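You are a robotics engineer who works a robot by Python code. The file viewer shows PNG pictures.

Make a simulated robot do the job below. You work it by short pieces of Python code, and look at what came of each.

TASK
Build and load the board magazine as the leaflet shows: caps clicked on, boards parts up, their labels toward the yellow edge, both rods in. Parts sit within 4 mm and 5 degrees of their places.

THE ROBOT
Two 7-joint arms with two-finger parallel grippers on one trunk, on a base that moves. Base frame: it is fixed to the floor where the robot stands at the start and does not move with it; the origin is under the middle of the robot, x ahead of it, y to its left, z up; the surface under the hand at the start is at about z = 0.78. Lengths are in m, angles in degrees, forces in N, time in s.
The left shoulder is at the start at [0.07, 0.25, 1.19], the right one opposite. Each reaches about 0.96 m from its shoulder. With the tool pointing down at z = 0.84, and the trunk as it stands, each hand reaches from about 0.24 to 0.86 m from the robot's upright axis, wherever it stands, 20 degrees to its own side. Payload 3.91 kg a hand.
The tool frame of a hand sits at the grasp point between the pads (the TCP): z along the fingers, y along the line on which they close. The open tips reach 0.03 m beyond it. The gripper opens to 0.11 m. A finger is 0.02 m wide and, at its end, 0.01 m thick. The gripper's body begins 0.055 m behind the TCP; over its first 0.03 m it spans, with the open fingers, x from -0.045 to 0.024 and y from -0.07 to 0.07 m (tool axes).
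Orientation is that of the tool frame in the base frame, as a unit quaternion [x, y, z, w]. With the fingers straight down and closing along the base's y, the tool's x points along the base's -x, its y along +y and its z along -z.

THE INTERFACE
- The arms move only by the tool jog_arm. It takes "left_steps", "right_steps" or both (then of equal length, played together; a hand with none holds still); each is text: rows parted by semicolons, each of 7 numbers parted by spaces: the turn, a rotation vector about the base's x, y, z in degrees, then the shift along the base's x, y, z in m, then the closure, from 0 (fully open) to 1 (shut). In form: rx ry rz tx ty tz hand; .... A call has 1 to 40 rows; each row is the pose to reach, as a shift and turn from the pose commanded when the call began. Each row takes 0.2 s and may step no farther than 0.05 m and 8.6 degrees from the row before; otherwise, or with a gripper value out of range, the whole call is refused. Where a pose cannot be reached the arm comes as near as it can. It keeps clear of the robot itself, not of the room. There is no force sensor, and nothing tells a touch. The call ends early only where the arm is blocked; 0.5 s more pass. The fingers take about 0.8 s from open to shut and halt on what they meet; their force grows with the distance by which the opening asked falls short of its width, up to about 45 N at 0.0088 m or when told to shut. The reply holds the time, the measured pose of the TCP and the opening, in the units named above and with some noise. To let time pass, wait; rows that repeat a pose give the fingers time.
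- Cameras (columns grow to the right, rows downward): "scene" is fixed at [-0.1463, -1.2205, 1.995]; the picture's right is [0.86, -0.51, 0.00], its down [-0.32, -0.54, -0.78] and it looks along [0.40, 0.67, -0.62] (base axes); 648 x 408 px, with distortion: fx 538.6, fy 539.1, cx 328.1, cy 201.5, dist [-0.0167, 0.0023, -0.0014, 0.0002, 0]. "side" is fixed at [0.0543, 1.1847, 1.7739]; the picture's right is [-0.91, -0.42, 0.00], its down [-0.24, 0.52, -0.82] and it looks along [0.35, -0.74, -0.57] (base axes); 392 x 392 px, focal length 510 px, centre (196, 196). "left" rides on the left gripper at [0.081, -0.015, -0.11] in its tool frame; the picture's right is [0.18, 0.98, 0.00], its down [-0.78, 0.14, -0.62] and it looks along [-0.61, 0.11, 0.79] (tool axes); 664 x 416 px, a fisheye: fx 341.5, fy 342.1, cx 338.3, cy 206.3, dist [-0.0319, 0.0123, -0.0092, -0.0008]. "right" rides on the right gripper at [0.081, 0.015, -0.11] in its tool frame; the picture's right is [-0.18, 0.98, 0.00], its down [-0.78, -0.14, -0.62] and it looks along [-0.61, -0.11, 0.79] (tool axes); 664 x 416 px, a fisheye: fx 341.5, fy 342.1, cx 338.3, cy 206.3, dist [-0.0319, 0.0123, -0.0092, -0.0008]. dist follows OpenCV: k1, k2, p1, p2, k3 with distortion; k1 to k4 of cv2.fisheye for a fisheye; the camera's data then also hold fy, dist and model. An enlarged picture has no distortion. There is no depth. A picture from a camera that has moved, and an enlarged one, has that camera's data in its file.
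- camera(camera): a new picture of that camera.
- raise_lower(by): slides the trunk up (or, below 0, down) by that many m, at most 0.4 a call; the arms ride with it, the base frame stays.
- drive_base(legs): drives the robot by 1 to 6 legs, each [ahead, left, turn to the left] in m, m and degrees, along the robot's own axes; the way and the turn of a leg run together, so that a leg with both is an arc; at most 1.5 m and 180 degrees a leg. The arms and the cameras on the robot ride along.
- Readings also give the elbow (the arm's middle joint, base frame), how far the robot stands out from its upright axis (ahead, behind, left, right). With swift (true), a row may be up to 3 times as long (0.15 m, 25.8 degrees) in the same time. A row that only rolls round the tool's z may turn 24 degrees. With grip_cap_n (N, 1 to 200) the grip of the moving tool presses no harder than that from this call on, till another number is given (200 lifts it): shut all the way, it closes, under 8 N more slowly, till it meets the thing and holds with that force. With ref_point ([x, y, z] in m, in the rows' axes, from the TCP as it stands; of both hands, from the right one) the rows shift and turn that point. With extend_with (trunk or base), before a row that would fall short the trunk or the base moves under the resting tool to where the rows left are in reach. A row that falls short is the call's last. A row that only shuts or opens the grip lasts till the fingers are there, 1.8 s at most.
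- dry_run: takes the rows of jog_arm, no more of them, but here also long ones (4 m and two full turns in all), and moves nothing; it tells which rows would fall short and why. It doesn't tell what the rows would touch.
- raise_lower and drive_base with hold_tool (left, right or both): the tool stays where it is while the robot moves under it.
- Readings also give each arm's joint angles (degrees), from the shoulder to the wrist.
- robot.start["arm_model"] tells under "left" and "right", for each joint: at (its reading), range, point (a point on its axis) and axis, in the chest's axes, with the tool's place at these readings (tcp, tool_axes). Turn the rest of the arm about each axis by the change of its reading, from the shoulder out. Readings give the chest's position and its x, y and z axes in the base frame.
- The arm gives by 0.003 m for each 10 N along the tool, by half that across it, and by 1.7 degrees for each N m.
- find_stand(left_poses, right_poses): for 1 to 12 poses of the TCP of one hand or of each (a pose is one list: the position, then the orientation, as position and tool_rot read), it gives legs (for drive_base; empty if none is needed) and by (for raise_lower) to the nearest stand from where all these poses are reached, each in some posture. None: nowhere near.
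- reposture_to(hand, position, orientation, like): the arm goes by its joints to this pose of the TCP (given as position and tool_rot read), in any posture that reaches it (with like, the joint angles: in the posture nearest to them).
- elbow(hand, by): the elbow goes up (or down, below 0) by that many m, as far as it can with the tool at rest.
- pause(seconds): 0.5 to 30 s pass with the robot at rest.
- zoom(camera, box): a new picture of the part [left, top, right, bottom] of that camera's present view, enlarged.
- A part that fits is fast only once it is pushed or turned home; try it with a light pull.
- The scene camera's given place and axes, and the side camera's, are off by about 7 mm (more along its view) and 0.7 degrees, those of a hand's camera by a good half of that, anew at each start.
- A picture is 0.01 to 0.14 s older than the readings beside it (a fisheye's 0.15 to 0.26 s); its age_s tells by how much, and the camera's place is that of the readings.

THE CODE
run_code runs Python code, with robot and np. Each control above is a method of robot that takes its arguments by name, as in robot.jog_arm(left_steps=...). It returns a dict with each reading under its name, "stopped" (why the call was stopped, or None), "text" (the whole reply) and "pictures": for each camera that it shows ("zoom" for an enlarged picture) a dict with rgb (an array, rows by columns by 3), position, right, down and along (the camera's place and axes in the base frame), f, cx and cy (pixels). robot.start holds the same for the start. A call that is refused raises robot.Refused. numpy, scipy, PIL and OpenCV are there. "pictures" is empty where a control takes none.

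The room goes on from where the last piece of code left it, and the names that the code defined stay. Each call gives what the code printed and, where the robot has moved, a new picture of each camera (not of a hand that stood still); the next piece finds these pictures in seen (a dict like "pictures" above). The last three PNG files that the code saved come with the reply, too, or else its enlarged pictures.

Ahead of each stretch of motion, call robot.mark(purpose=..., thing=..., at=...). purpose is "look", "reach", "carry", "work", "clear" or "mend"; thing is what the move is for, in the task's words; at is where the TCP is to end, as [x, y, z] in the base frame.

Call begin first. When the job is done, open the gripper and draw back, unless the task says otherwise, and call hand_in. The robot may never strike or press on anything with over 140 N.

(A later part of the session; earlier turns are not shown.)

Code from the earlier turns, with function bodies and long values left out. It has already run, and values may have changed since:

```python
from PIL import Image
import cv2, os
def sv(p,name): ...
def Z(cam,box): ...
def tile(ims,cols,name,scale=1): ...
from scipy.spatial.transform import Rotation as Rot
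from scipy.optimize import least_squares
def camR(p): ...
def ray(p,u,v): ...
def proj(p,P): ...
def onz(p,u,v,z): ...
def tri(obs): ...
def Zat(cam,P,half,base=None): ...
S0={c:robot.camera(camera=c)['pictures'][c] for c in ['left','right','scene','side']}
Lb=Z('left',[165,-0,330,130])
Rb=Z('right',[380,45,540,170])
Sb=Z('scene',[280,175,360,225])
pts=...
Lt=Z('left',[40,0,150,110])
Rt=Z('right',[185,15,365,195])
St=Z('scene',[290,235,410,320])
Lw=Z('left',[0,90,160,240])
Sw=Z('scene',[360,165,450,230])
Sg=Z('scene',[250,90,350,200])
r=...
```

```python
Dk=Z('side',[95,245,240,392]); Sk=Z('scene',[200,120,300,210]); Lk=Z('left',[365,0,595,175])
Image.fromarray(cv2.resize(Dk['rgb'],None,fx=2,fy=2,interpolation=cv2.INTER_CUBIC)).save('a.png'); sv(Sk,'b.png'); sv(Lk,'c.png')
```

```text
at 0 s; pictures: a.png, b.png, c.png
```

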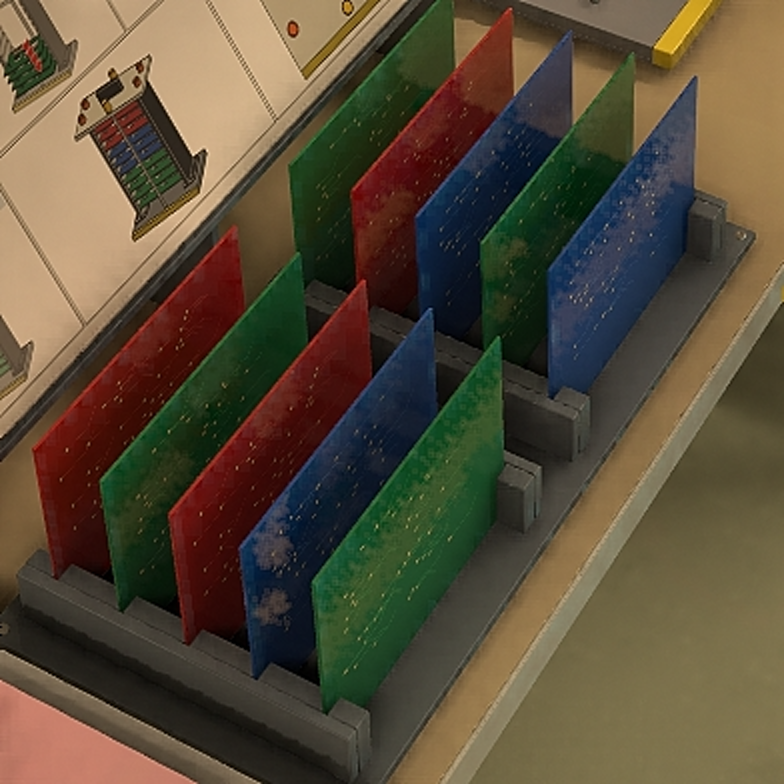

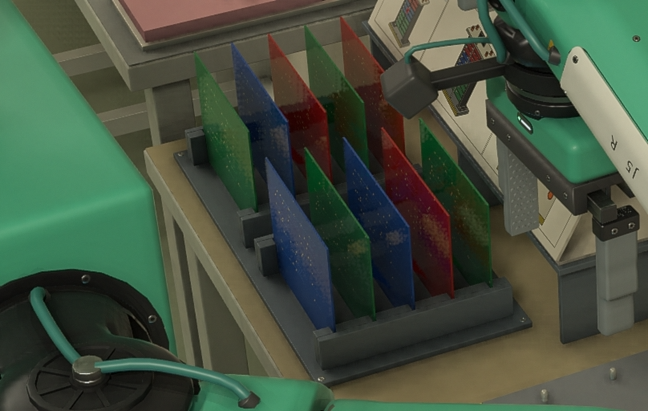

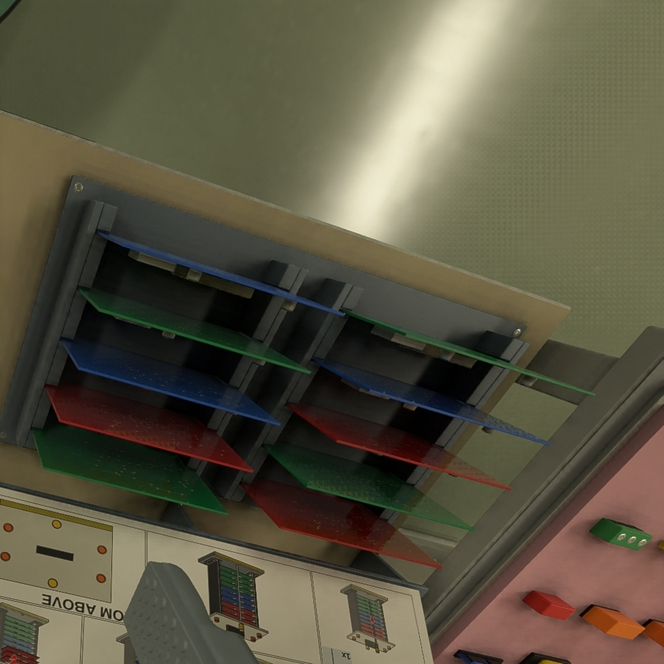

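```python
src='''
import numpy as np
from scipy.sparse import lil_matrix
OBS=[]   # (name, pic, u, v, sigma_px)
CAL={c:np.zeros(6) for c in ['left','right','scene','side']}
STN={}   # per-station pose corrections
PT={}
CONS=[]  # functions (P)->residual list (in sigma units)
def tag(p,cam):
    p['cam']=cam; p['stn']=(cam,)+tuple(np.round(np.r_[p['position'],p['along'],p['right']],4)); return p
def add(p,d,s=1.5):
    for k,(u,v) in d.items(): OBS.append((k,p,float(u),float(v),s))
def orth(R):
    U,_,Vt=np.linalg.svd(R); return U@Vt
def cor(p,cal=None,stn=None):
    cal=CAL[p['cam']] if cal is None else cal
    stn=STN.get(p['stn'],np.zeros(6)) if stn is None else stn
    if '_R' not in p: p['_R']=orth(camR(p))
    R=p['_R']; q=dict(p); e=cal+stn
    R2=R@Rot.from_rotvec(e[3:]).as_matrix()
    q['position']=np.array(p['position'])+R@e[:3]; q['right'],q['down'],q['along']=R2.T; q.pop('_R')
    return q
SIG={'left':(0.0025,np.radians(0.3)),'right':(0.0025,np.radians(0.3)),'scene':(0.006,np.radians(0.5)),'side':(0.006,np.radians(0.5))}
SST=(0.0004,np.radians(0.05))
def BA(verbose=True,thr=3):
    names=sorted({o[0] for o in OBS})
    for n in names:
        if n not in PT:
            ob=[(cor(o[1]),o[2],o[3]) for o in OBS if o[0]==n]
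            PT[n]=tri(ob)[0] if len({o[1]['stn'] for o in OBS if o[0]==n})>1 else onz(*ob[0],0.8)
    cams=list(CAL); stns=sorted({o[1]['stn'] for o in OBS if o[1]['cam'] in('left','right')})
    ni={n:i for i,n in enumerate(names)}
    x0=np.concatenate([CAL[c] for c in cams]+[STN.get(s,np.zeros(6)) for s in stns]+[PT[n] for n in names])
    nc=24+6*len(stns)
    groups={}
    for o in OBS: groups.setdefault(id(o[1]),[]).append(o)
    G=[(g[0][1],np.array([ni[o[0]] for o in g]),np.array([[o[2],o[3]] for o in g]),np.array([o[4] for o in g])) for g in groups.values()]
    def unpack(x):
        return {c:x[6*i:6*i+6] for i,c in enumerate(cams)},{s:x[24+6*i:30+6*i] for i,s in enumerate(stns)},x[nc:].reshape(-1,3)
    def f(x):
        C,S,X=unpack(x); r=[]
        for p,idx,uv,s in G:
            q=cor(p,C[p['cam']],S.get(p['stn'],np.zeros(6)))
            e=(proj(q,X[idx])-uv)/s[:,None]
            n=np.linalg.norm(e,axis=1,keepdims=True); e=e*np.sqrt(2*4*(np.sqrt(1+n**2/4)-1)+1e-18)/np.maximum(n,1e-9)
            r.append(e.ravel())
        for c in cams: r.append(C[c][:3]/SIG[c][0]); r.append(C[c][3:]/SIG[c][1])
        for s in stns: r.append(S[s][:3]/SST[0]); r.append(S[s][3:]/SST[1])
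        P={n:X[i] for n,i in ni.items()}
        for k in CONS: r.append(np.ravel(k(P)))
        r.append((X-x0[nc:].reshape(-1,3)).ravel()/0.5)
        return np.concatenate(r)
    sol=least_squares(f,x0,method='lm',x_scale=0.001,max_nfev=200*len(x0))
    C,S,X=unpack(sol.x)
    cov=np.linalg.inv(sol.jac.T@sol.jac); sd=np.sqrt(np.diag(cov))
    for c in cams: CAL[c]=C[c].copy()
    for s in stns: STN[s]=S[s].copy()
    global SD
    SD={n:sd[nc+3*i:nc+3*i+3] for n,i in ni.items()}
    for n in names: PT[n]=X[ni[n]].copy()
    if verbose:
        print('cost',round(2*sol.cost,1),'dof',len(sol.fun)-len(x0)-3*len(names))
        for i,c in enumerate(cams): print(c,np.round(CAL[c][:3]*1000,2),np.round(np.degrees(CAL[c][3:]),3),'sd',np.round(sd[6*i:6*i+3]*1000,2),np.round(np.degrees(sd[6*i+3:6*i+6]),3))
        for n,p,u,v,s in OBS:
            e=proj(cor(p),PT[n])[0]-[u,v]
            if np.linalg.norm(e)>thr*s: print('  big',n,p['cam'],np.round(e,1))
def level(ns,s=0.0002):
    return lambda P:(lambda z:(z-z.mean())/s)(np.array([P[n][2] for n in ns]))
def show(pref=''):
    for n in sorted(PT):
        if n.startswith(pref): print(n,PT[n],np.round(SD[n]*1000,1) if n in SD else '')
'''
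exec(src)
def Z(cam,box):
    r=robot.zoom(camera=cam,box=[int(round(b)) for b in box]); return tag(r['pictures']['zoom'],cam)
def C(cam): return tag(robot.camera(camera=cam)['pictures'][cam],cam)
for p in (Lb,Lt,Lw,Lk): tag(p,'left')
for p in (Rb,Rt): tag(p,'right')
for p in (Sb,St,Sw,Sk,Sg): tag(p,'scene')
tag(Dk,'side')
for c_ in S0: tag(S0[c_],c_)
add(Lb,{'b_'+k:v[0] for k,v in pts.items()}); add(Rb,{'b_'+k:v[1] for k,v in pts.items()})
add(Lb,{'b_holeB':(350,520)})
add(Sb,{'b_pinFL':(148,251),'b_pinBL':(269,212),'b_cBL':(339,177)})
add(Lt,dict(t_h1=(287,114),t_h2=(414,142),t_rR=(313,315),t_rL=(535,358),t_h3=(435,488),t_h4=(530,505),t_c1=(164,36),t_c2=(493,110),t_c3=(376,507),t_c4=(608,545),cap1=(121,74),cap2=(157,183),cap3=(241,326),cap4=(262,442),s_tFL=(627,103)))
add(Rt,dict(t_h1=(276,207),t_h2=(414,175),t_rR=(282,421),t_rL=(533,371),t_h3=(399,570),t_h4=(509,550),t_c1=(156,178),t_c2=(509,99),t_c3=(331,614),t_c4=(601,569),cap1=(101,243),cap2=(127,342),cap3=(198,464),s_tFL=(649,14)))
add(St,dict(t_h1=(191,252),t_h2=(143,191),t_rR=(340,229),t_rL=(238,111),t_h3=(429,146),t_h4=(378,91),t_c1=(201,314),t_c2=(82,160),t_c3=(495,177),cap1=(262,346),cap2=(328,327),cap3=(408,279),cap4=(520,263),s_tFL=(19,133)))
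add(Lw,dict(w1_pF=(339,435),w1_pB=(382,507),w2_pF=(152,404),w2_pB=(218,482)),2)
add(Sw,dict(w1_pF=(153,105),w1_pB=(259,74),w2_pF=(254,210),w2_pB=(362,173)),2)
dd=dict(A0r=(695,77),A0l=(548,267),A1r=(633,54),A1l=(482,241),A2r=(571,31),A2l=(417,214),A3r=(510,8),A3l=(353,188),A4l=(290,163),B0r=(499,337),B0l=(313,582),B1r=(431,309),B1l=(241,547),B2r=(365,280),B2l=(170,513),B3r=(299,253),B3l=(101,481),B4r=(235,227),B4l=(34,448),s_kFR=(740,236))
add(Dk,{k:((u+.5)/2-.5,(v+.5)/2-.5) for k,(u,v) in dd.items()},1.0)
add(Sk,dict(A0l=(266,158),A0r=(327,249),A1l=(305,148),A1r=(369,237),A2l=(344,138),A2r=(409,226),A3l=(383,128),A3r=(450,216),A4l=(421,119),A4r=(489,205),B0l=(195,52),B1l=(233,42),B2l=(270,34),B3l=(305,26),B4l=(341,17),s_kFR=(320,379),s_kBR=(524,321),s_kFL=(181,155),b_pinFL=(544,392),b_pinBL=(613,370)),2)
add(Lk,dict(A0l=(345,314),A1l=(310,371),A2l=(279,424),A3l=(252,470),A4l=(227,513),A1r=(98,308),A2r=(77,367),A3r=(58,420),A4r=(43,466),B0l=(594,393),B1l=(549,443),B2l=(511,489),B3l=(474,529),B4l=(443,566),B2r=(335,441),B3r=(305,486),B4r=(278,526),s_kFR=(78,187),s_kFL=(518,332),s_kBR=(3,437)),2)
CONS[:]=[level(['b_pinFR','b_pinBR','b_pinFL','b_pinBL']),level(['b_holeF','b_holeB','b_cFR','b_cFL','b_cBR','b_cBL']),
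 level(['t_h1','t_h2','t_h3','t_h4','t_rR','t_rL','t_c1','t_c2','t_c3','t_c4']),level(['cap1','cap2','cap3','cap4']),level(['w1_pF','w1_pB','w2_pF','w2_pB']),
 level([c+str(i)+e for c in 'AB' for i in range(5) for e in 'lr'],0.0004),level(['s_kFR','s_kBR','s_kFL'])]
BA(); show()
```

```text
cost 51.8 dof 161
left [-0.44 -0.17  3.58] [-0.127  0.246 -0.034] sd [1.96 1.94 1.86] [0.16  0.146 0.146]
right [ 0.46  0.91 -3.04] [0.133 0.255 0.33 ] sd [1.91 1.99 1.81] [0.212 0.176 0.154]
scene [-3.7  -0.81 -4.22] [ 0.476 -0.248 -0.034] sd [4.42 3.88 5.19] [0.12 0.14 0.17]
side [2.57 1.69 3.72] [ 0.038 -0.132 -0.262] sd [4.77 4.95 5.02] [0.213 0.199 0.248]
A0l [0.41   0.4123 0.8957] [2.4 2.5 2.7]
A0r [0.4001 0.2683 0.8955] [2.4 2.5 2.7]
A1l [0.4436 0.4098 0.8956] [2.4 2.5 2.7]
A1r [0.434  0.2652 0.8954] [2.3 2.3 2.7]
A2l [0.4777 0.4072 0.8956] [2.4 2.5 2.7]
A2r [0.468  0.2629 0.8955] [2.3 2.3 2.7]
A3l [0.5114 0.4049 0.8956] [2.5 2.5 2.7]
A3r [0.5022 0.2602 0.8954] [2.4 2.3 2.7]
A4l [0.5454 0.4027 0.8955] [2.6 2.5 2.7]
A4r [0.5355 0.2586 0.8955] [2.5 2.4 2.7]
B0l [0.4223 0.6019 0.8954] [2.6 2.8 2.7]
B0r [0.4124 0.457  0.8955] [2.5 2.7 2.7]
B1l [0.4564 0.5993 0.8954] [2.6 2.8 2.7]
B1r [0.446  0.455  0.8955] [2.5 2.7 2.7]
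B2l [0.4904 0.5972 0.8955] [2.7 2.8 2.7]
B2r [0.4806 0.4518 0.8954] [2.5 2.6 2.7]
B3l [0.524  0.5951 0.8954] [2.7 2.8 2.7]
B3r [0.5146 0.4497 0.8954] [2.6 2.6 2.7]
B4l [0.5576 0.5929 0.8955] [2.8 2.9 2.7]
B4r [0.5482 0.4477 0.8953] [2.6 2.6 2.7]
b_cBL [0.6195 0.1444 0.7949] [2.5 2.2 2.7]
b_cBR [ 0.6083 -0.0739  0.795 ] [2.5 2.2 2.7]
b_cFL [0.4703 0.1519 0.795 ] [2.2 2.1 2.7]
b_cFR [ 0.4591 -0.0667  0.795 ] [2.2 2.1 2.7]
b_holeB [0.6011 0.0352 0.795 ] [2.5 2.2 2.7]
b_holeF [0.4783 0.0417 0.795 ] [2.2 2.  2.7]
b_pinBL [0.5737 0.1266 0.803 ] [2.3 2.1 2.7]
b_pinBR [ 0.5643 -0.0525  0.803 ] [2.3 2.1 2.7]
b_pinFL [0.5144 0.1297 0.803 ] [2.2 2.1 2.7]
b_pinFR [ 0.505  -0.0494  0.803 ] [2.2 2.1 2.7]
cap1 [ 0.3931 -0.3377  0.7998] [2.3 2.4 2.6]
cap2 [ 0.4352 -0.3457  0.7998] [2.3 2.5 2.6]
cap3 [ 0.4981 -0.3379  0.7998] [2.4 2.5 2.6]
cap4 [ 0.5654 -0.3615  0.7998] [2.5 2.6 2.6]
s_kBR [0.5545 0.242  0.7852] [2.7 2.6 3.2]
s_kFL [0.4019 0.6211 0.7852] [2.9 3.6 3.2]
s_kFR [0.3778 0.2535 0.7852] [2.4 2.3 3.1]
s_tFL [ 0.3552 -0.0916  0.7882] [2.1 2.  2.7]
t_c1 [ 0.3733 -0.3009  0.806 ] [2.3 2.4 2.5]
t_c2 [ 0.3716 -0.151   0.8061] [2.1 2.1 2.5]
t_c3 [ 0.5917 -0.2986  0.8061] [2.5 2.5 2.5]
t_c4 [ 0.5906 -0.1491  0.8061] [2.5 2.2 2.5]
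t_h1 [ 0.3924 -0.2559  0.8061] [2.2 2.3 2.5]
t_h2 [ 0.3914 -0.1956  0.8061] [2.2 2.2 2.5]
t_h3 [ 0.5715 -0.2541  0.8061] [2.5 2.4 2.5]
t_h4 [ 0.5709 -0.1944  0.8061] [2.4 2.3 2.5]
t_rL [ 0.4807 -0.1636  0.8061] [2.2 2.2 2.5]
t_rR [ 0.4823 -0.2863  0.8061] [2.3 2.4 2.5]
w1_pB [ 0.6979 -0.1693  1.0472] [2.5 2.5 2.2]
w1_pF [ 0.6389 -0.1654  1.0472] [2.4 2.4 2.2]
w2_pB [ 0.6922 -0.2582  1.0472] [2.5 2.6 2.2]
w2_pF [ 0.6331 -0.2555  1.0472] [2.4 2.5 2.2]
at 0 s; pictures: none, as the robot has not moved
```

```python
Lw1=Z('left',[45,160,115,235]); sv(Lw1,'a.png')
Lw2=Z('left',[95,95,160,165]); sv(Lw2,'b.png')
Rw1=Z('right',[275,165,375,265]); sv(Rw1,'c.png')
```

```text
at 0 s; pictures: a.png, b.png, c.png
```

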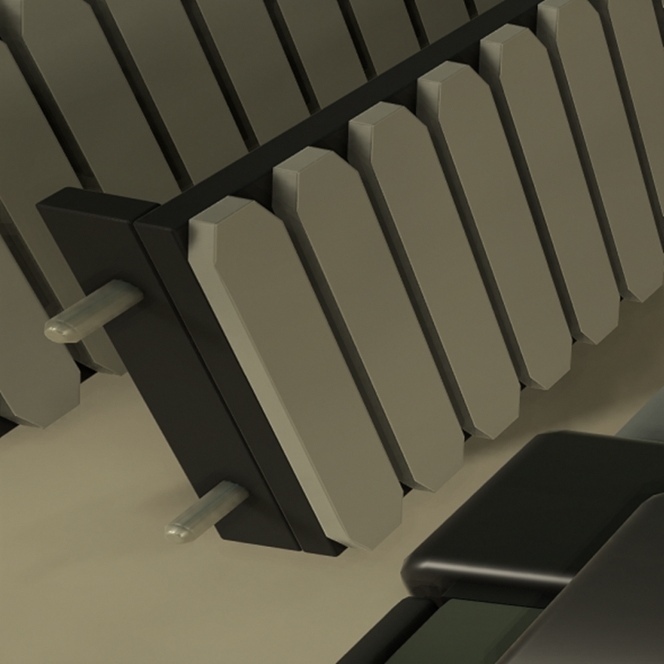

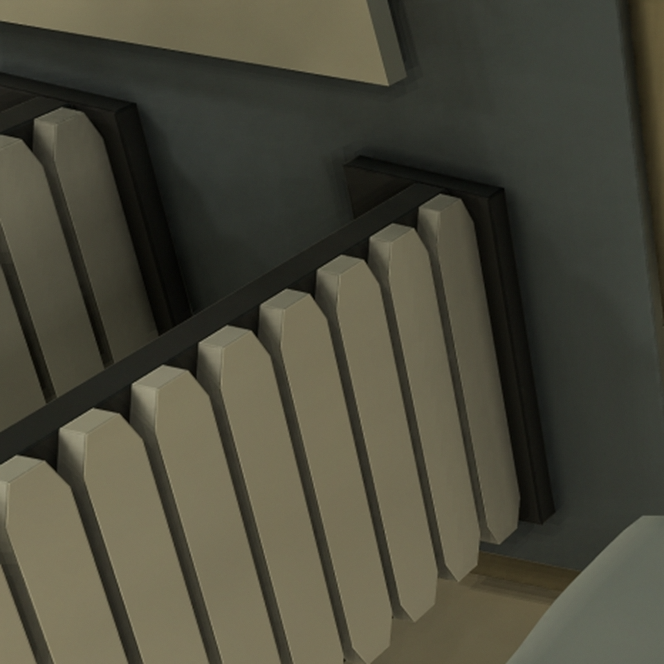

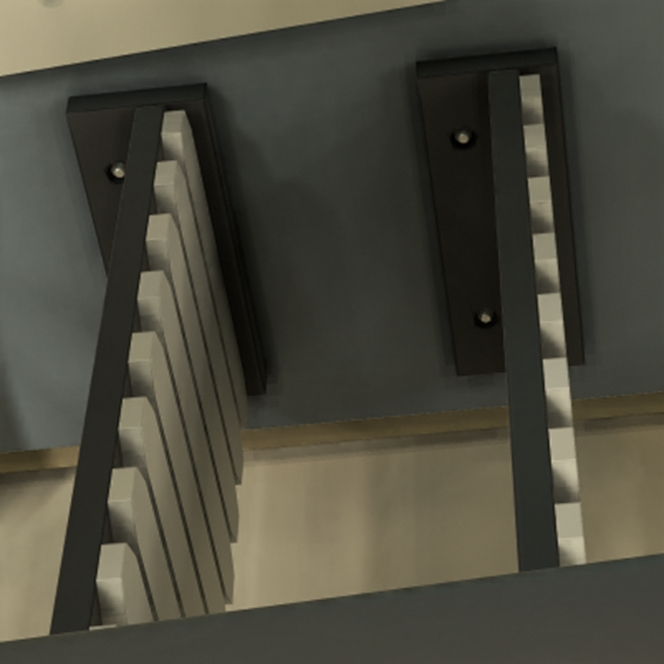

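```python
add(Rw1,dict(w1_fFL=(557,61),w1_fFR=(416,76),w1_fBL=(584,364),w1_fBR=(457,375),w1_fFLb=(555,47),w1_fFRb=(417,61),w2_fFL=(205,98),w2_fFLb=(205,84),w2_fFR=(67,112),w2_fBL=(256,394),w1_r0=(541,97),w1_r1=(544,147),w1_r2=(551,200),w1_webR=(489,71),w1_webL=(518,70),w1_tpF=(462,137),w1_tpB=(485,317),w2_tpF=(118,171)),2)
add(Lw2,dict(w1_fFL=(492,199),w1_fFR=(345,168),w1_fBL=(540,523),w1_fFLb=(504,188),w1_fFRb=(358,156),w2_fFL=(116,113),w2_fFLb=(133,103),w1_r0=(441,212),w1_r1=(392,242),w1_r2=(340,275),w1_webR=(413,183),w1_webL=(440,189)),2)
add(Lw1,dict(w1_pF=(56,330),w1_pB=(174,534),w1_tFR=(37,205),w1_tFL=(165,228),w1_tBR=(224,540),w1_tBL=(337,555),w1_tFm=(133,221),w1_pFb=(128,292),w1_pBb=(236,491)),3)
add(Sw,dict(w1_tBR=(301,101),w1_tBL=(276,73),w2_tBR=(406,200),w2_tBL=(379,172),w2_tFR=(224,262),w2_tFL=(198,231)),2)
add(Lw,dict(w2_tFR=(146,356),w2_tFL=(203,366),w2_tBR=(246,486),w2_tBL=(289,492)),2)
CONS+= [level(['w1_fFL','w1_fFR','w1_fBL','w1_fBR','w2_fFL','w2_fFR','w2_fBL','w1_webR','w1_webL']),level(['w1_fFLb','w1_fFRb','w2_fFLb']),level(['w1_tFR','w1_tFL','w1_tBR','w1_tBL','w1_tFm','w1_pFb','w1_pBb','w2_tBR','w2_tBL','w2_tFR','w2_tFL']),
 lambda P:[(P['w1_tpF'][2]-P['w1_fFL'][2])/0.001,(P['w1_tpB'][2]-P['w1_fFL'][2])/0.001,(P['w2_tpF'][2]-P['w1_fFL'][2])/0.001],
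 lambda P:np.r_[P['w1_tpF'][:2]-P['w1_pF'][:2],P['w1_tpB'][:2]-P['w1_pB'][:2],P['w2_tpF'][:2]-P['w2_pF'][:2],P['w1_pFb'][:2]-P['w1_pF'][:2],P['w1_pBb'][:2]-P['w1_pB'][:2]]/0.0005]
BA(); show('w')
```

```text
cost 81.7 dof 208
left [-0.51 -0.42  3.67] [-0.131  0.245 -0.028] sd [1.92 1.87 1.81] [0.121 0.136 0.136]
right [ 0.58  0.83 -2.88] [0.148 0.242 0.332] sd [1.89 1.91 1.77] [0.173 0.172 0.147]
scene [-3.54 -3.08 -5.35] [ 0.404 -0.253  0.002] sd [4.18 3.47 5.07] [0.103 0.131 0.144]
side [2.8  1.53 4.34] [ 0.033 -0.131 -0.25 ] sd [4.74 4.95 4.94] [0.212 0.198 0.246]
w1_fBL [ 0.7201 -0.1451  0.7943] [2.5 2.3 2.7]
w1_fBR [ 0.7178 -0.1806  0.7943] [2.6 2.4 2.7]
w1_fFL [ 0.6211 -0.1378  0.7942] [2.3 2.2 2.7]
w1_fFLb [ 0.6212 -0.1383  0.7866] [2.3 2.2 2.7]
w1_fFR [ 0.6193 -0.1735  0.7942] [2.3 2.2 2.7]
w1_fFRb [ 0.619  -0.1739  0.7866] [2.3 2.2 2.7]
w1_pB [ 0.6987 -0.1695  1.0472] [2.4 2.3 2.1]
w1_pBb [ 0.6989 -0.1694  1.0307] [2.4 2.3 2.1]
w1_pF [ 0.6391 -0.1656  1.0472] [2.2 2.2 2.1]
w1_pFb [ 0.6394 -0.1656  1.0307] [2.3 2.2 2.1]
w1_r0 [ 0.6214 -0.1431  0.8078] [2.3 2.2 2.8]
w1_r1 [ 0.6214 -0.1434  0.8295] [2.3 2.2 2.7]
w1_r2 [ 0.6209 -0.1429  0.8522] [2.3 2.1 2.6]
w1_tBL [ 0.7197 -0.1552  1.0307] [2.5 2.3 2.1]
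w1_tBR [ 0.7178 -0.1798  1.0307] [2.5 2.4 2.1]
w1_tFL [ 0.621  -0.1502  1.0307] [2.3 2.3 2.1]
w1_tFR [ 0.6195 -0.1736  1.0307] [2.3 2.3 2.1]
w1_tFm [ 0.6203 -0.156   1.0307] [2.3 2.3 2.1]
w1_tpB [ 0.6987 -0.1695  0.7943] [2.4 2.3 2.8]
w1_tpF [ 0.6391 -0.1656  0.7941] [2.3 2.2 2.8]
w1_webL [ 0.6209 -0.1493  0.7944] [2.3 2.2 2.7]
w1_webR [ 0.6204 -0.1561  0.7943] [2.3 2.2 2.7]
w2_fBL [ 0.7143 -0.2373  0.7943] [2.7 2.5 2.7]
w2_fFL [ 0.6154 -0.2276  0.7943] [2.3 2.3 2.7]
w2_fFLb [ 0.6156 -0.2283  0.7866] [2.4 2.3 2.7]
w2_fFR [ 0.6129 -0.2633  0.7943] [2.4 2.4 2.7]
w2_pB [ 0.6923 -0.2582  1.0472] [2.5 2.5 2.1]
w2_pF [ 0.6331 -0.2554  1.0472] [2.3 2.4 2.1]
w2_tBL [ 0.714  -0.2452  1.0307] [2.5 2.5 2.1]
w2_tBR [ 0.7118 -0.269   1.0307] [2.5 2.6 2.1]
w2_tFL [ 0.6156 -0.2373  1.0306] [2.3 2.4 2.1]
w2_tFR [ 0.6128 -0.2626  1.0307] [2.3 2.4 2.1]
w2_tpF [ 0.6331 -0.2554  0.7942] [2.4 2.4 2.8]
at 0 s; pictures: none, as the robot has not moved
```

```python
def ortho(p,O,ex,ey,w,h,res,corr=True):
    # image x along ex, image y along ey; O is the centre
    q=cor(p) if corr else p
    nx,ny=int(w/res),int(h/res)
    gx,gy=np.meshgrid((np.arange(nx)-(nx-1)/2)*res,(np.arange(ny)-(ny-1)/2)*res)
    P=np.array(O)+gx.reshape(-1,1)*np.array(ex)+gy.reshape(-1,1)*np.array(ey)
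    uv=proj(q,P).astype(np.float32)
    return cv2.remap(p['rgb'],uv[:,0].reshape(ny,nx),uv[:,1].reshape(ny,nx),cv2.INTER_CUBIC)
def grid(im,res,step=0.01,off=(0,0),gain=1.0,lines=False):
    im=np.clip(im.astype(float)*gain,0,255).astype(np.uint8).copy(); ny,nx=im.shape[:2]
    for k in range(-100,100):
        x=(nx-1)/2+(k*step-off[0])/res
        if 0<=x<nx:
            cv2.line(im,(int(round(x)),0),(int(round(x)),ny if lines else 10),(0,255,255),1); cv2.putText(im,'%g'%round(k*step*1000,1),(int(x)+2,20),0,0.35,(0,255,255),1)
        y=(ny-1)/2+(k*step-off[1])/res
        if 0<=y<ny:
            cv2.line(im,(0,int(round(y))),(nx if lines else 10,int(round(y))),(0,255,255),1); cv2.putText(im,'%g'%round(k*step*1000,1),(12,int(y)+4),0,0.35,(0,255,255),1)
    return im
u=PT['w1_pB']-PT['w1_pF']; u/=np.linalg.norm(u); v=np.cross([0,0,1],u); O=(PT['w1_pB']+PT['w1_pF'])/2; O[2]=0.7866
for n in sorted(PT):
    if n.startswith('w1'): d=PT[n]-O; print(n,np.round(np.array([d@u,d@v,d[2]])*1000,1))
vr=(PT['w1_r1']-O)@v
im1=grid(ortho(Lw1,O+v*vr+[0,0,0.19],u,[0,0,-1],0.12,0.13,0.00015),0.00015,0.005,(0,-0.19),1.5)
im2=grid(ortho(Lw2,O+v*vr+[0,0,0.06],u,[0,0,-1],0.12,0.13,0.00015),0.00015,0.005,(0,-0.06),1.5)
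Image.fromarray(im1).save('a.png');Image.fromarray(im2).save('b.png')
```

```text
w1_fBL [49.7 25.7  7.7]
w1_fBR [49.7 -9.8  7.7]
w1_fFL [-49.6  26.6   7.6]
w1_fFLb [-49.4  26.1  -0. ]
w1_fFR [-49.1  -9.2   7.6]
w1_fFRb [-49.4  -9.6   0. ]
w1_pB [ 29.8  -0.  260.6]
w1_pBb [ 30.    0.1 244.1]
w1_pF [-29.9  -0.  260.6]
w1_pFb [-29.6   0.1 244.1]
w1_r0 [-49.   21.3  21.2]
w1_r1 [-49.   21.   42.9]
w1_r2 [-49.5  21.5  65.6]
w1_tBL [ 49.9  15.6 244.1]
w1_tBR [ 49.5  -9.  244.1]
w1_tFL [-49.   14.2 244.1]
w1_tFR [-48.9  -9.2 244.1]
w1_tFm [-49.3   8.4 244.1]
w1_tpB [29.9  0.   7.7]
w1_tpF [-29.9  -0.    7.5]
w1_webL [-49.   15.1   7.8]
w1_webR [-49.2   8.3   7.7]
at 0 s; pictures: a.png, b.png
```

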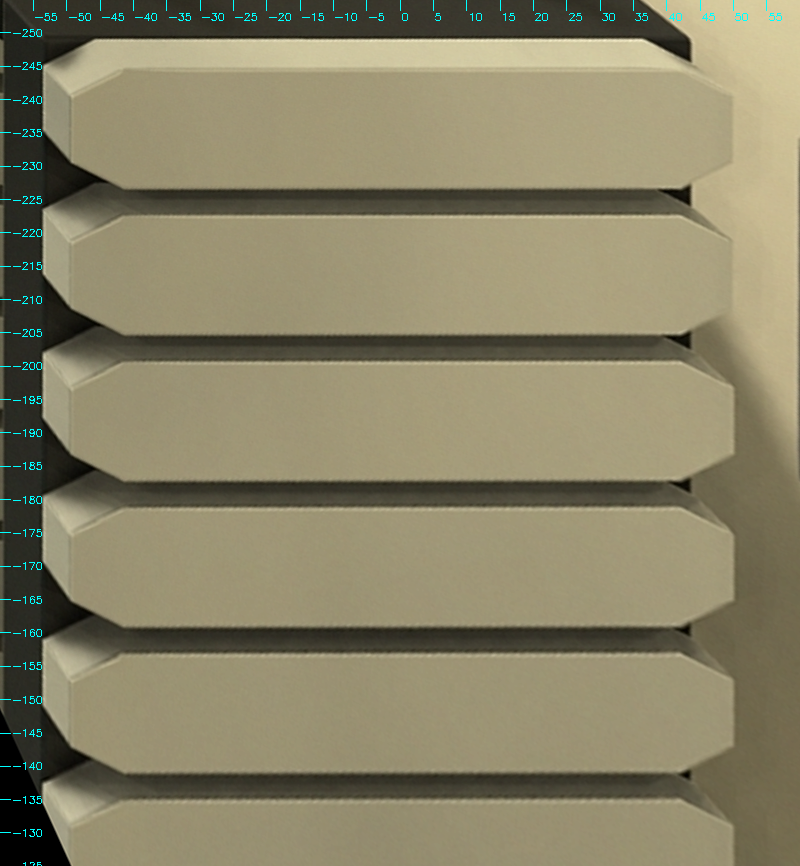

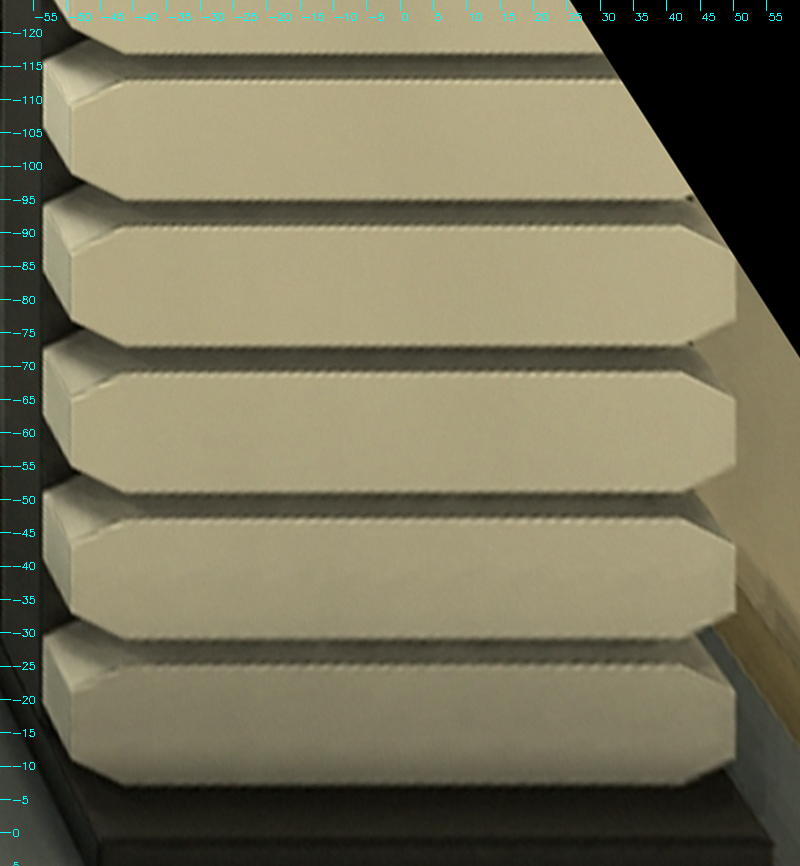

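```python
Sg=Z('scene',[262,120,332,190]); Image.fromarray(cv2.resize(Sg['rgb'],None,fx=2,fy=2,interpolation=cv2.INTER_CUBIC)).save('a.png')
Dg=Z('side',[250,45,325,120]); Image.fromarray(cv2.resize(Dg['rgb'],None,fx=2,fy=2,interpolation=cv2.INTER_CUBIC)).save('b.png')
Sg2=Z('scene',[235,50,305,120]); Image.fromarray(cv2.resize(Sg2['rgb'],None,fx=2,fy=2,interpolation=cv2.INTER_CUBIC)).save('c.png')
```

```text
at 0 s; pictures: a.png, b.png, c.png
```

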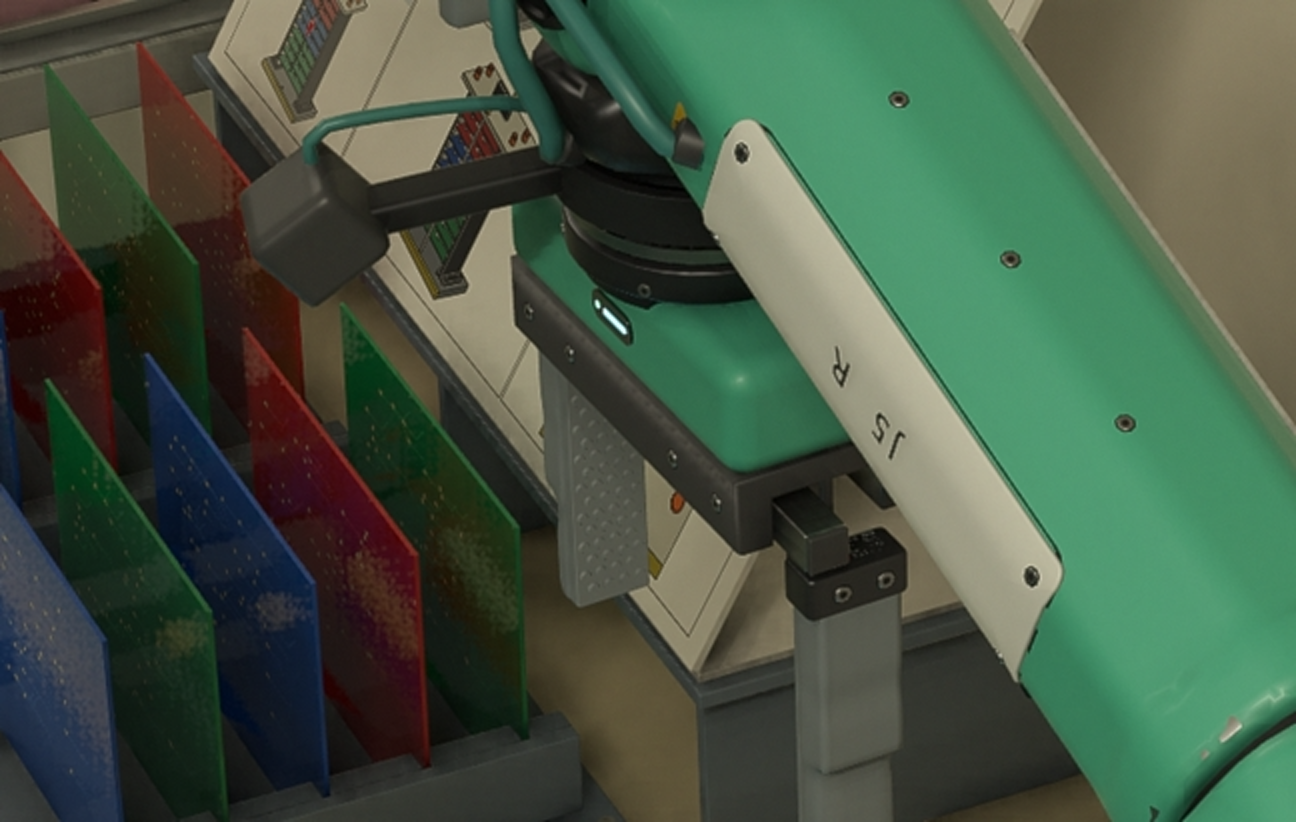

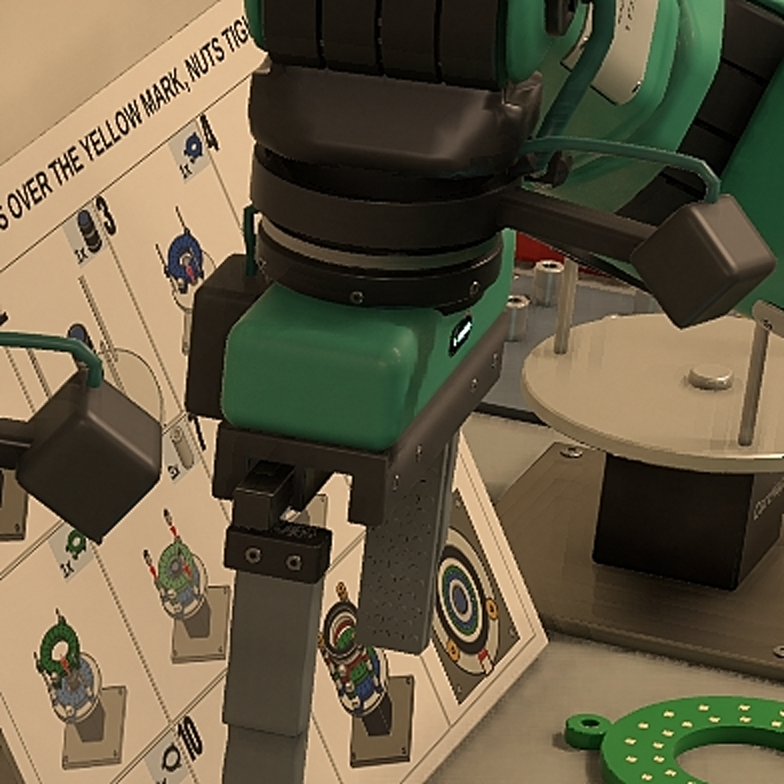

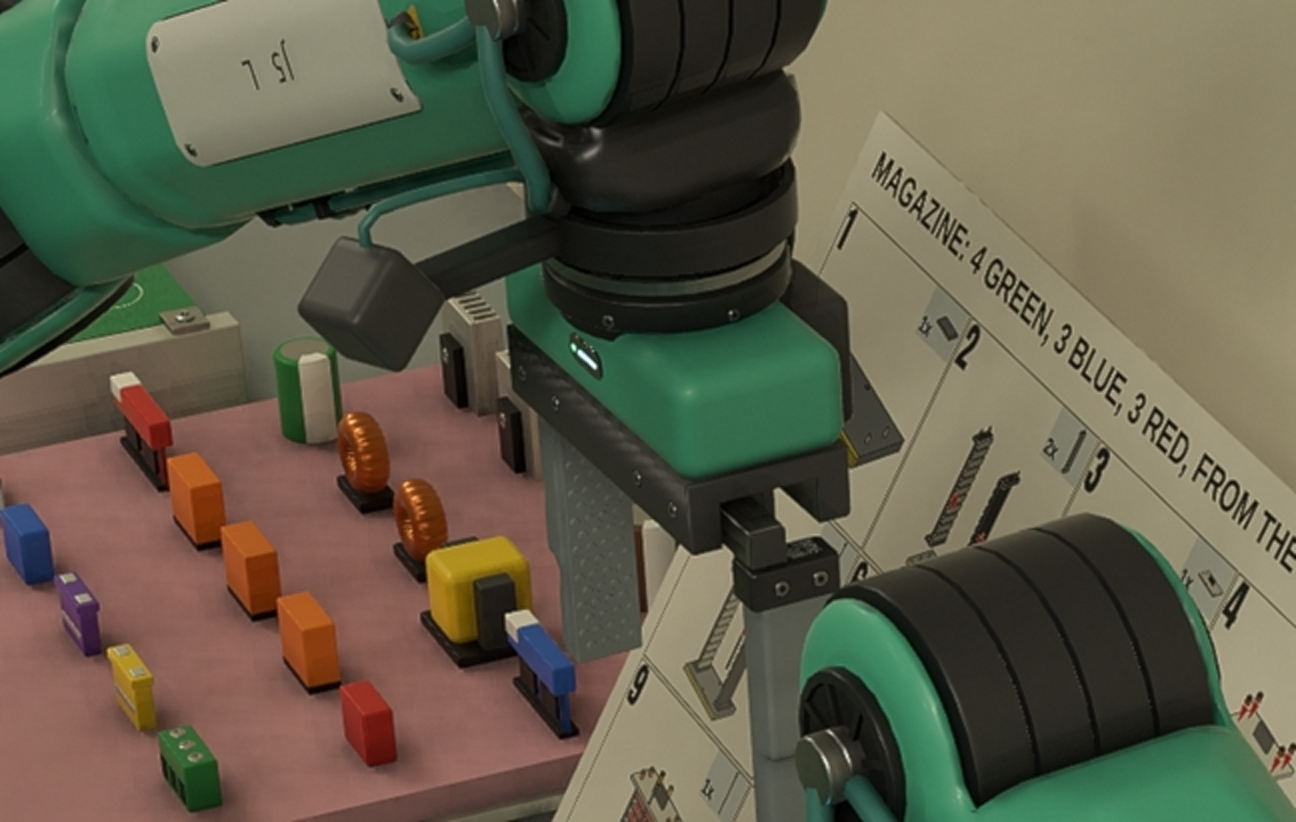

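```python
def pose(r,h): return np.array(r[h+'_position'],float),Rot.from_quat(r[h+'_tool_rot']).as_matrix()
def onplane(p,u,v,P0,n):
    o,d=ray(p,u,v); return o+d*((np.array(P0)-o)@n)/(d@n)
pR,RR=pose(robot.start,'right'); pL,RL=pose(robot.start,'left')
h=lambda u,v:((u+.5)/2-.5,(v+.5)/2-.5)
for uv in [(514,323),(741,553),(513,255),(738,480),(529,311),(570,353),(672,458),(716,502),(612,315)]:
    X=onplane(cor(Sg),*h(*uv),pR+RR[:,0]*0.024,RR[:,0]); print(uv,(X-pR)@RR)
for uv in [(512,392),(694,553),(510,322),(690,487),(521,372),(556,402),(637,477),(673,509)]:
    X=onplane(cor(Sg2),*h(*uv),pL+RL[:,0]*0.024,RL[:,0]); print(uv,(X-pL)@RL)
# screws seen by own camera + scene
for a_,b_ in [((156,293),(716,502)),((219,290),(672,458)),((426,267),(570,353)),((508,252),(529,311))]:
    X,e=tri([(cor(S0['right']),*a_),(cor(Sg),*h(*b_))]); print((X-pR)@RR,e)
for a_,b_ in [((130,256),(673,509)),((216,273),(637,477)),((446,300),(556,402)),((517,302),(521,372))]:
    X,e=tri([(cor(S0['left']),*a_),(cor(Sg2),*h(*b_))]); print((X-pL)@RL,e)
```

```text
(514, 323) [ 0.024   0.0503 -0.0565]
(741, 553) [ 0.024  -0.0604 -0.0571]
(513, 255) [ 0.024   0.0487 -0.0759]
(738, 480) [ 0.024  -0.0602 -0.0762]
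(529, 311) [ 0.024   0.0418 -0.0644]
(570, 353) [ 0.024   0.0212 -0.0643]
(672, 458) [ 0.024  -0.0285 -0.0639]
(716, 502) [ 0.024  -0.0492 -0.0641]
(612, 315) [ 0.024  -0.0016 -0.0869]
(512, 392) [ 0.024   0.0485 -0.0549]
(694, 553) [ 0.024  -0.0621 -0.0563]
(510, 322) [ 0.024   0.0457 -0.0761]
(690, 487) [ 0.024  -0.0624 -0.0748]
(521, 372) [ 0.024   0.0411 -0.0637]
(556, 402) [ 0.024   0.0192 -0.0642]
(637, 477) [ 0.024  -0.0298 -0.0636]
(673, 509) [ 0.024  -0.051  -0.0638]
[ 0.0227 -0.047  -0.0626] [0.2, 0.2]
[ 0.0226 -0.0261 -0.0624] [0.3, 0.3]
[ 0.0217  0.0255 -0.0617] [0.5, 0.5]
[ 0.0216  0.0465 -0.0616] [0.5, 0.5]
[ 0.0233 -0.0492 -0.0626] [0.2, 0.2]
[ 0.0236 -0.0284 -0.0627] [0.2, 0.2]
[ 0.023   0.0218 -0.0626] [0.2, 0.2]
[ 0.0237  0.042  -0.063 ] [0.2, 0.2]
at 0 s; pictures: none, as the robot has not moved
```

```python
Lr=Z('left',[0,130,90,220]); sv(Lr,'a.png')
Sr=Z('scene',[385,190,455,295]); Image.fromarray(cv2.resize(Sr['rgb'],None,fx=2,fy=2,interpolation=cv2.INTER_CUBIC)).save('b.png')
Ll=Z('left',[300,95,590,365]); sv(Ll,'c.png')
for cam,uvs in [('right',[(160,28),(366,2),(381,225),(480,2),(560,10),(450,222),(530,221)]),('left',[(200,180),(290,190),(590,60),(450,0)])]:
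    for uv in uvs: print(cam,uv,onz(cor(S0[cam]),*uv,0.782))
```

```text
right (160, 28) [ 0.3092 -0.3873  0.782 ]
right (366, 2) [ 0.3529 -0.0857  0.782 ]
right (381, 225) [ 0.7488 -0.1141  0.782 ]
right (480, 2) [0.3648 0.0795 0.782 ]
right (560, 10) [0.3719 0.2253 0.782 ]
right (450, 222) [0.768  0.0216 0.782 ]
right (530, 221) [0.8037 0.2083 0.782 ]
left (200, 180) [ 0.7754 -0.0344  0.782 ]
left (290, 190) [0.7689 0.1451 0.782 ]
left (590, 60) [0.3704 0.6368 0.782 ]
left (450, 0) [0.3748 0.3353 0.782 ]
at 0 s; pictures: a.png, b.png, c.png
```

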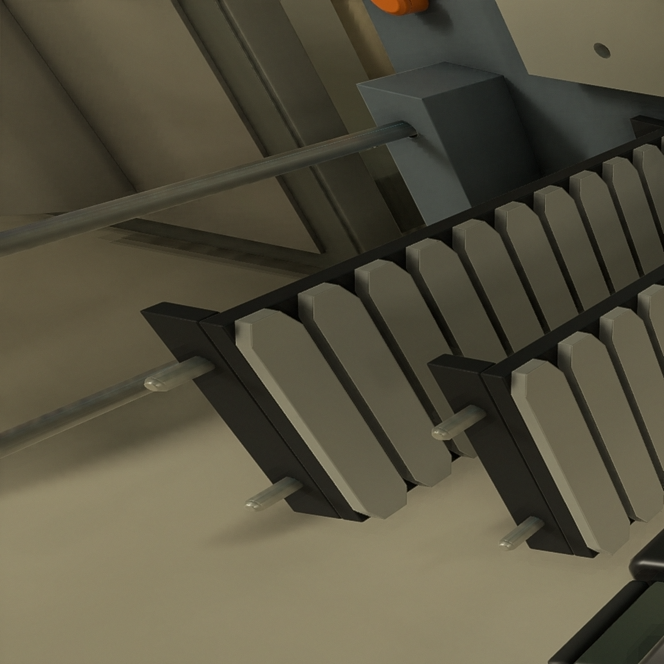

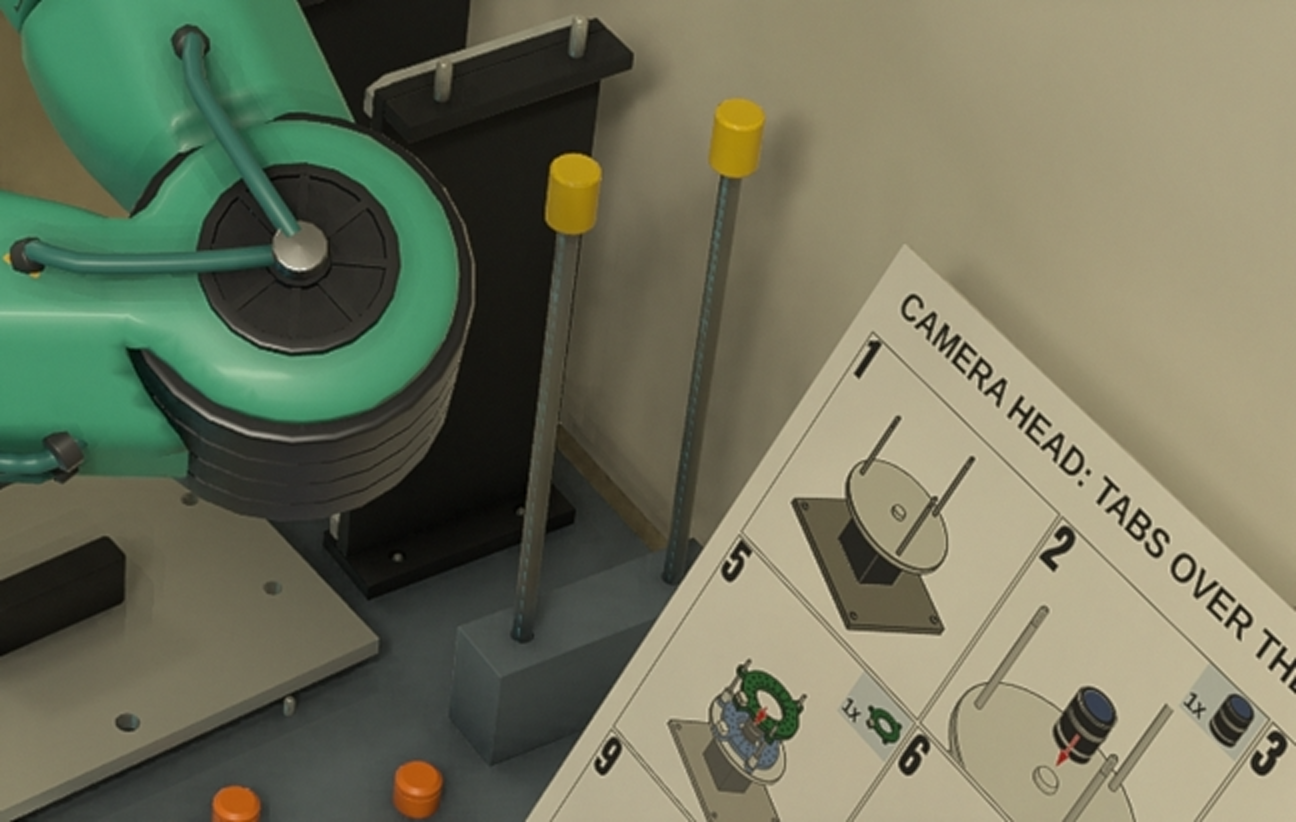

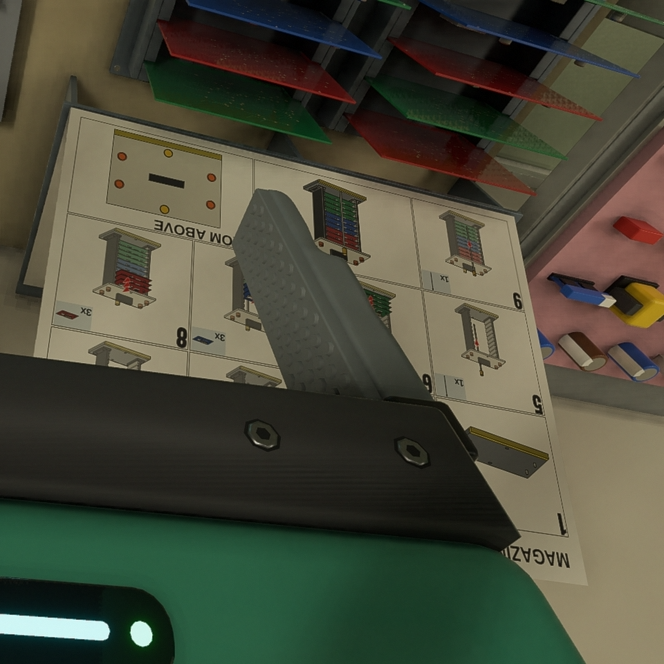

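```python
print('leaf TL',tri([(cor(Ll),587,584),(cor(Sg2),*h(882,112))]))
Dl=Z('side',[0,130,190,330])
print('leaf TL',tri([(cor(Ll),587,584),(cor(Dl),15,187)]))
print('leaf BR',tri([(cor(Ll),72,108),(cor(Sg),*h(697,672))]))
Sg0=tag(dict(Z('scene',[250,90,350,200])),'scene')
print('leaf TR',tri([(cor(Dl),251,22),(cor(Sg0),466,52)]))
print('rod1 base',tri([(cor(Lr),411,129),(cor(Sr),*h(523,636))]))
print('rod2 knob',tri([(cor(S0['left']),0,193),(cor(Sr),*h(736,150))]))
print('other leaf TL',[onplane(cor(Sr),*h(905,245),[x,0,0],np.array([1,0,0])) for x in (0.70,0.74)])
b1=tri([(cor(Lr),411,129),(cor(Sr),*h(523,636))])[0]
print('knob1 top',onplane(cor(Sr),*h(576,167),b1,np.array([0,1,0])),'knob bottom',onplane(cor(Sr),*h(571,222),b1,np.array([0,1,0])))
b2=onz(cor(Sr),*h(675,578),b1[2]); print(b2,onplane(cor(Sr),*h(740,112),b2,np.array([0,1,0])))
AM=robot.start['arm_model']
def FK(hand,q,chest,full=False):
    m=AM[hand]; R=np.eye(3); t=np.zeros(3); pts=[]
    for i in range(7):
        a=np.array(m['axis'][i]); a=a/np.linalg.norm(a); p=np.array(m['point'][i])
        pts.append(R@p+t+chest)
        Ri=Rot.from_rotvec(a*np.radians(q[i]-m['at'][i])).as_matrix()
        t=t+R@(p-Ri@p); R=R@Ri
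    P=R@np.array(m['tcp'])+t+chest; Rt=R@orth(np.array(m['tool_axes']).T)
    return (P,Rt,np.array(pts)) if full else (P,Rt)
CH=np.array(robot.start['chest position'])
def IK(hand,P,Rt,q0,chest=None,w=0.002):
    chest=CH if chest is None else chest
    rg=np.array(AM[hand]['range']); q0=np.clip(np.array(q0,float),rg[:,0]+.01,rg[:,1]-.01)
    def f(q):
        p,r=FK(hand,q,chest); return np.r_[(p-P)*1000,np.degrees(Rot.from_matrix(r@Rt.T).as_rotvec())*3,(q-q0)*w]
    s=least_squares(f,q0,bounds=(rg[:,0],rg[:,1])); return s.x,np.linalg.norm(s.fun[:6])
for hd in ('left','right'): print(FK(hd,robot.start[hd+'_joint angles'],CH,True))
```

```text
leaf TL (array([0.7427, 0.6075, 1.1243]), [0.2, 0.2])
leaf TL (array([0.7427, 0.6054, 1.1271]), [2.4, 2.4])
leaf BR (array([0.5667, 0.2021, 0.864 ]), [0.2, 0.2])
leaf TR (array([0.7132, 0.1905, 1.1252]), [0.4, 0.4])
rod1 base (array([ 0.6225, -0.3475,  0.8344]), [0.1, 0.1])
rod2 knob (array([ 0.6891, -0.3445,  1.0314]), [14.0, 14.0])
other leaf TL [array([ 0.7   , -0.4316,  1.0595]), array([ 0.74  , -0.3945,  1.0152])]
knob1 top [ 0.6212 -0.3475  1.0679] knob bottom [ 0.6219 -0.3475  1.0425]
[ 0.6927 -0.3522  0.8344] [ 0.6905 -0.3522  1.0678]
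(array([0.4645, 0.1803, 1.1999]), array([[-1.    ,  0.0002,  0.0061],
       [ 0.0002,  1.    ,  0.0008],
       [-0.0061,  0.0008, -1.    ]]), array([[0.0712, 0.175 , 1.1893],
       [0.0712, 0.2506, 1.1893],
       [0.1608, 0.3301, 1.1975],
       [0.3806, 0.5023, 1.2267],
       [0.4194, 0.4035, 1.2827],
       [0.4634, 0.1801, 1.3899],
       [0.4636, 0.1802, 1.3349]]))
(array([ 0.3988, -0.1351,  1.155 ]), array([[-1.    ,  0.    ,  0.0064],
       [ 0.    ,  1.    ,  0.0008],
       [-0.0064,  0.0008, -1.    ]]), array([[ 0.0712, -0.1738,  1.1893],
       [ 0.0712, -0.2494,  1.1892],
       [ 0.1678, -0.3206,  1.1872],
       [ 0.4037, -0.4728,  1.1922],
       [ 0.4148, -0.3655,  1.2449],
       [ 0.3976, -0.1353,  1.345 ],
       [ 0.3979, -0.1352,  1.29  ]]))
at 0 s; pictures: 054_zoom.png, 055_zoom.png
```

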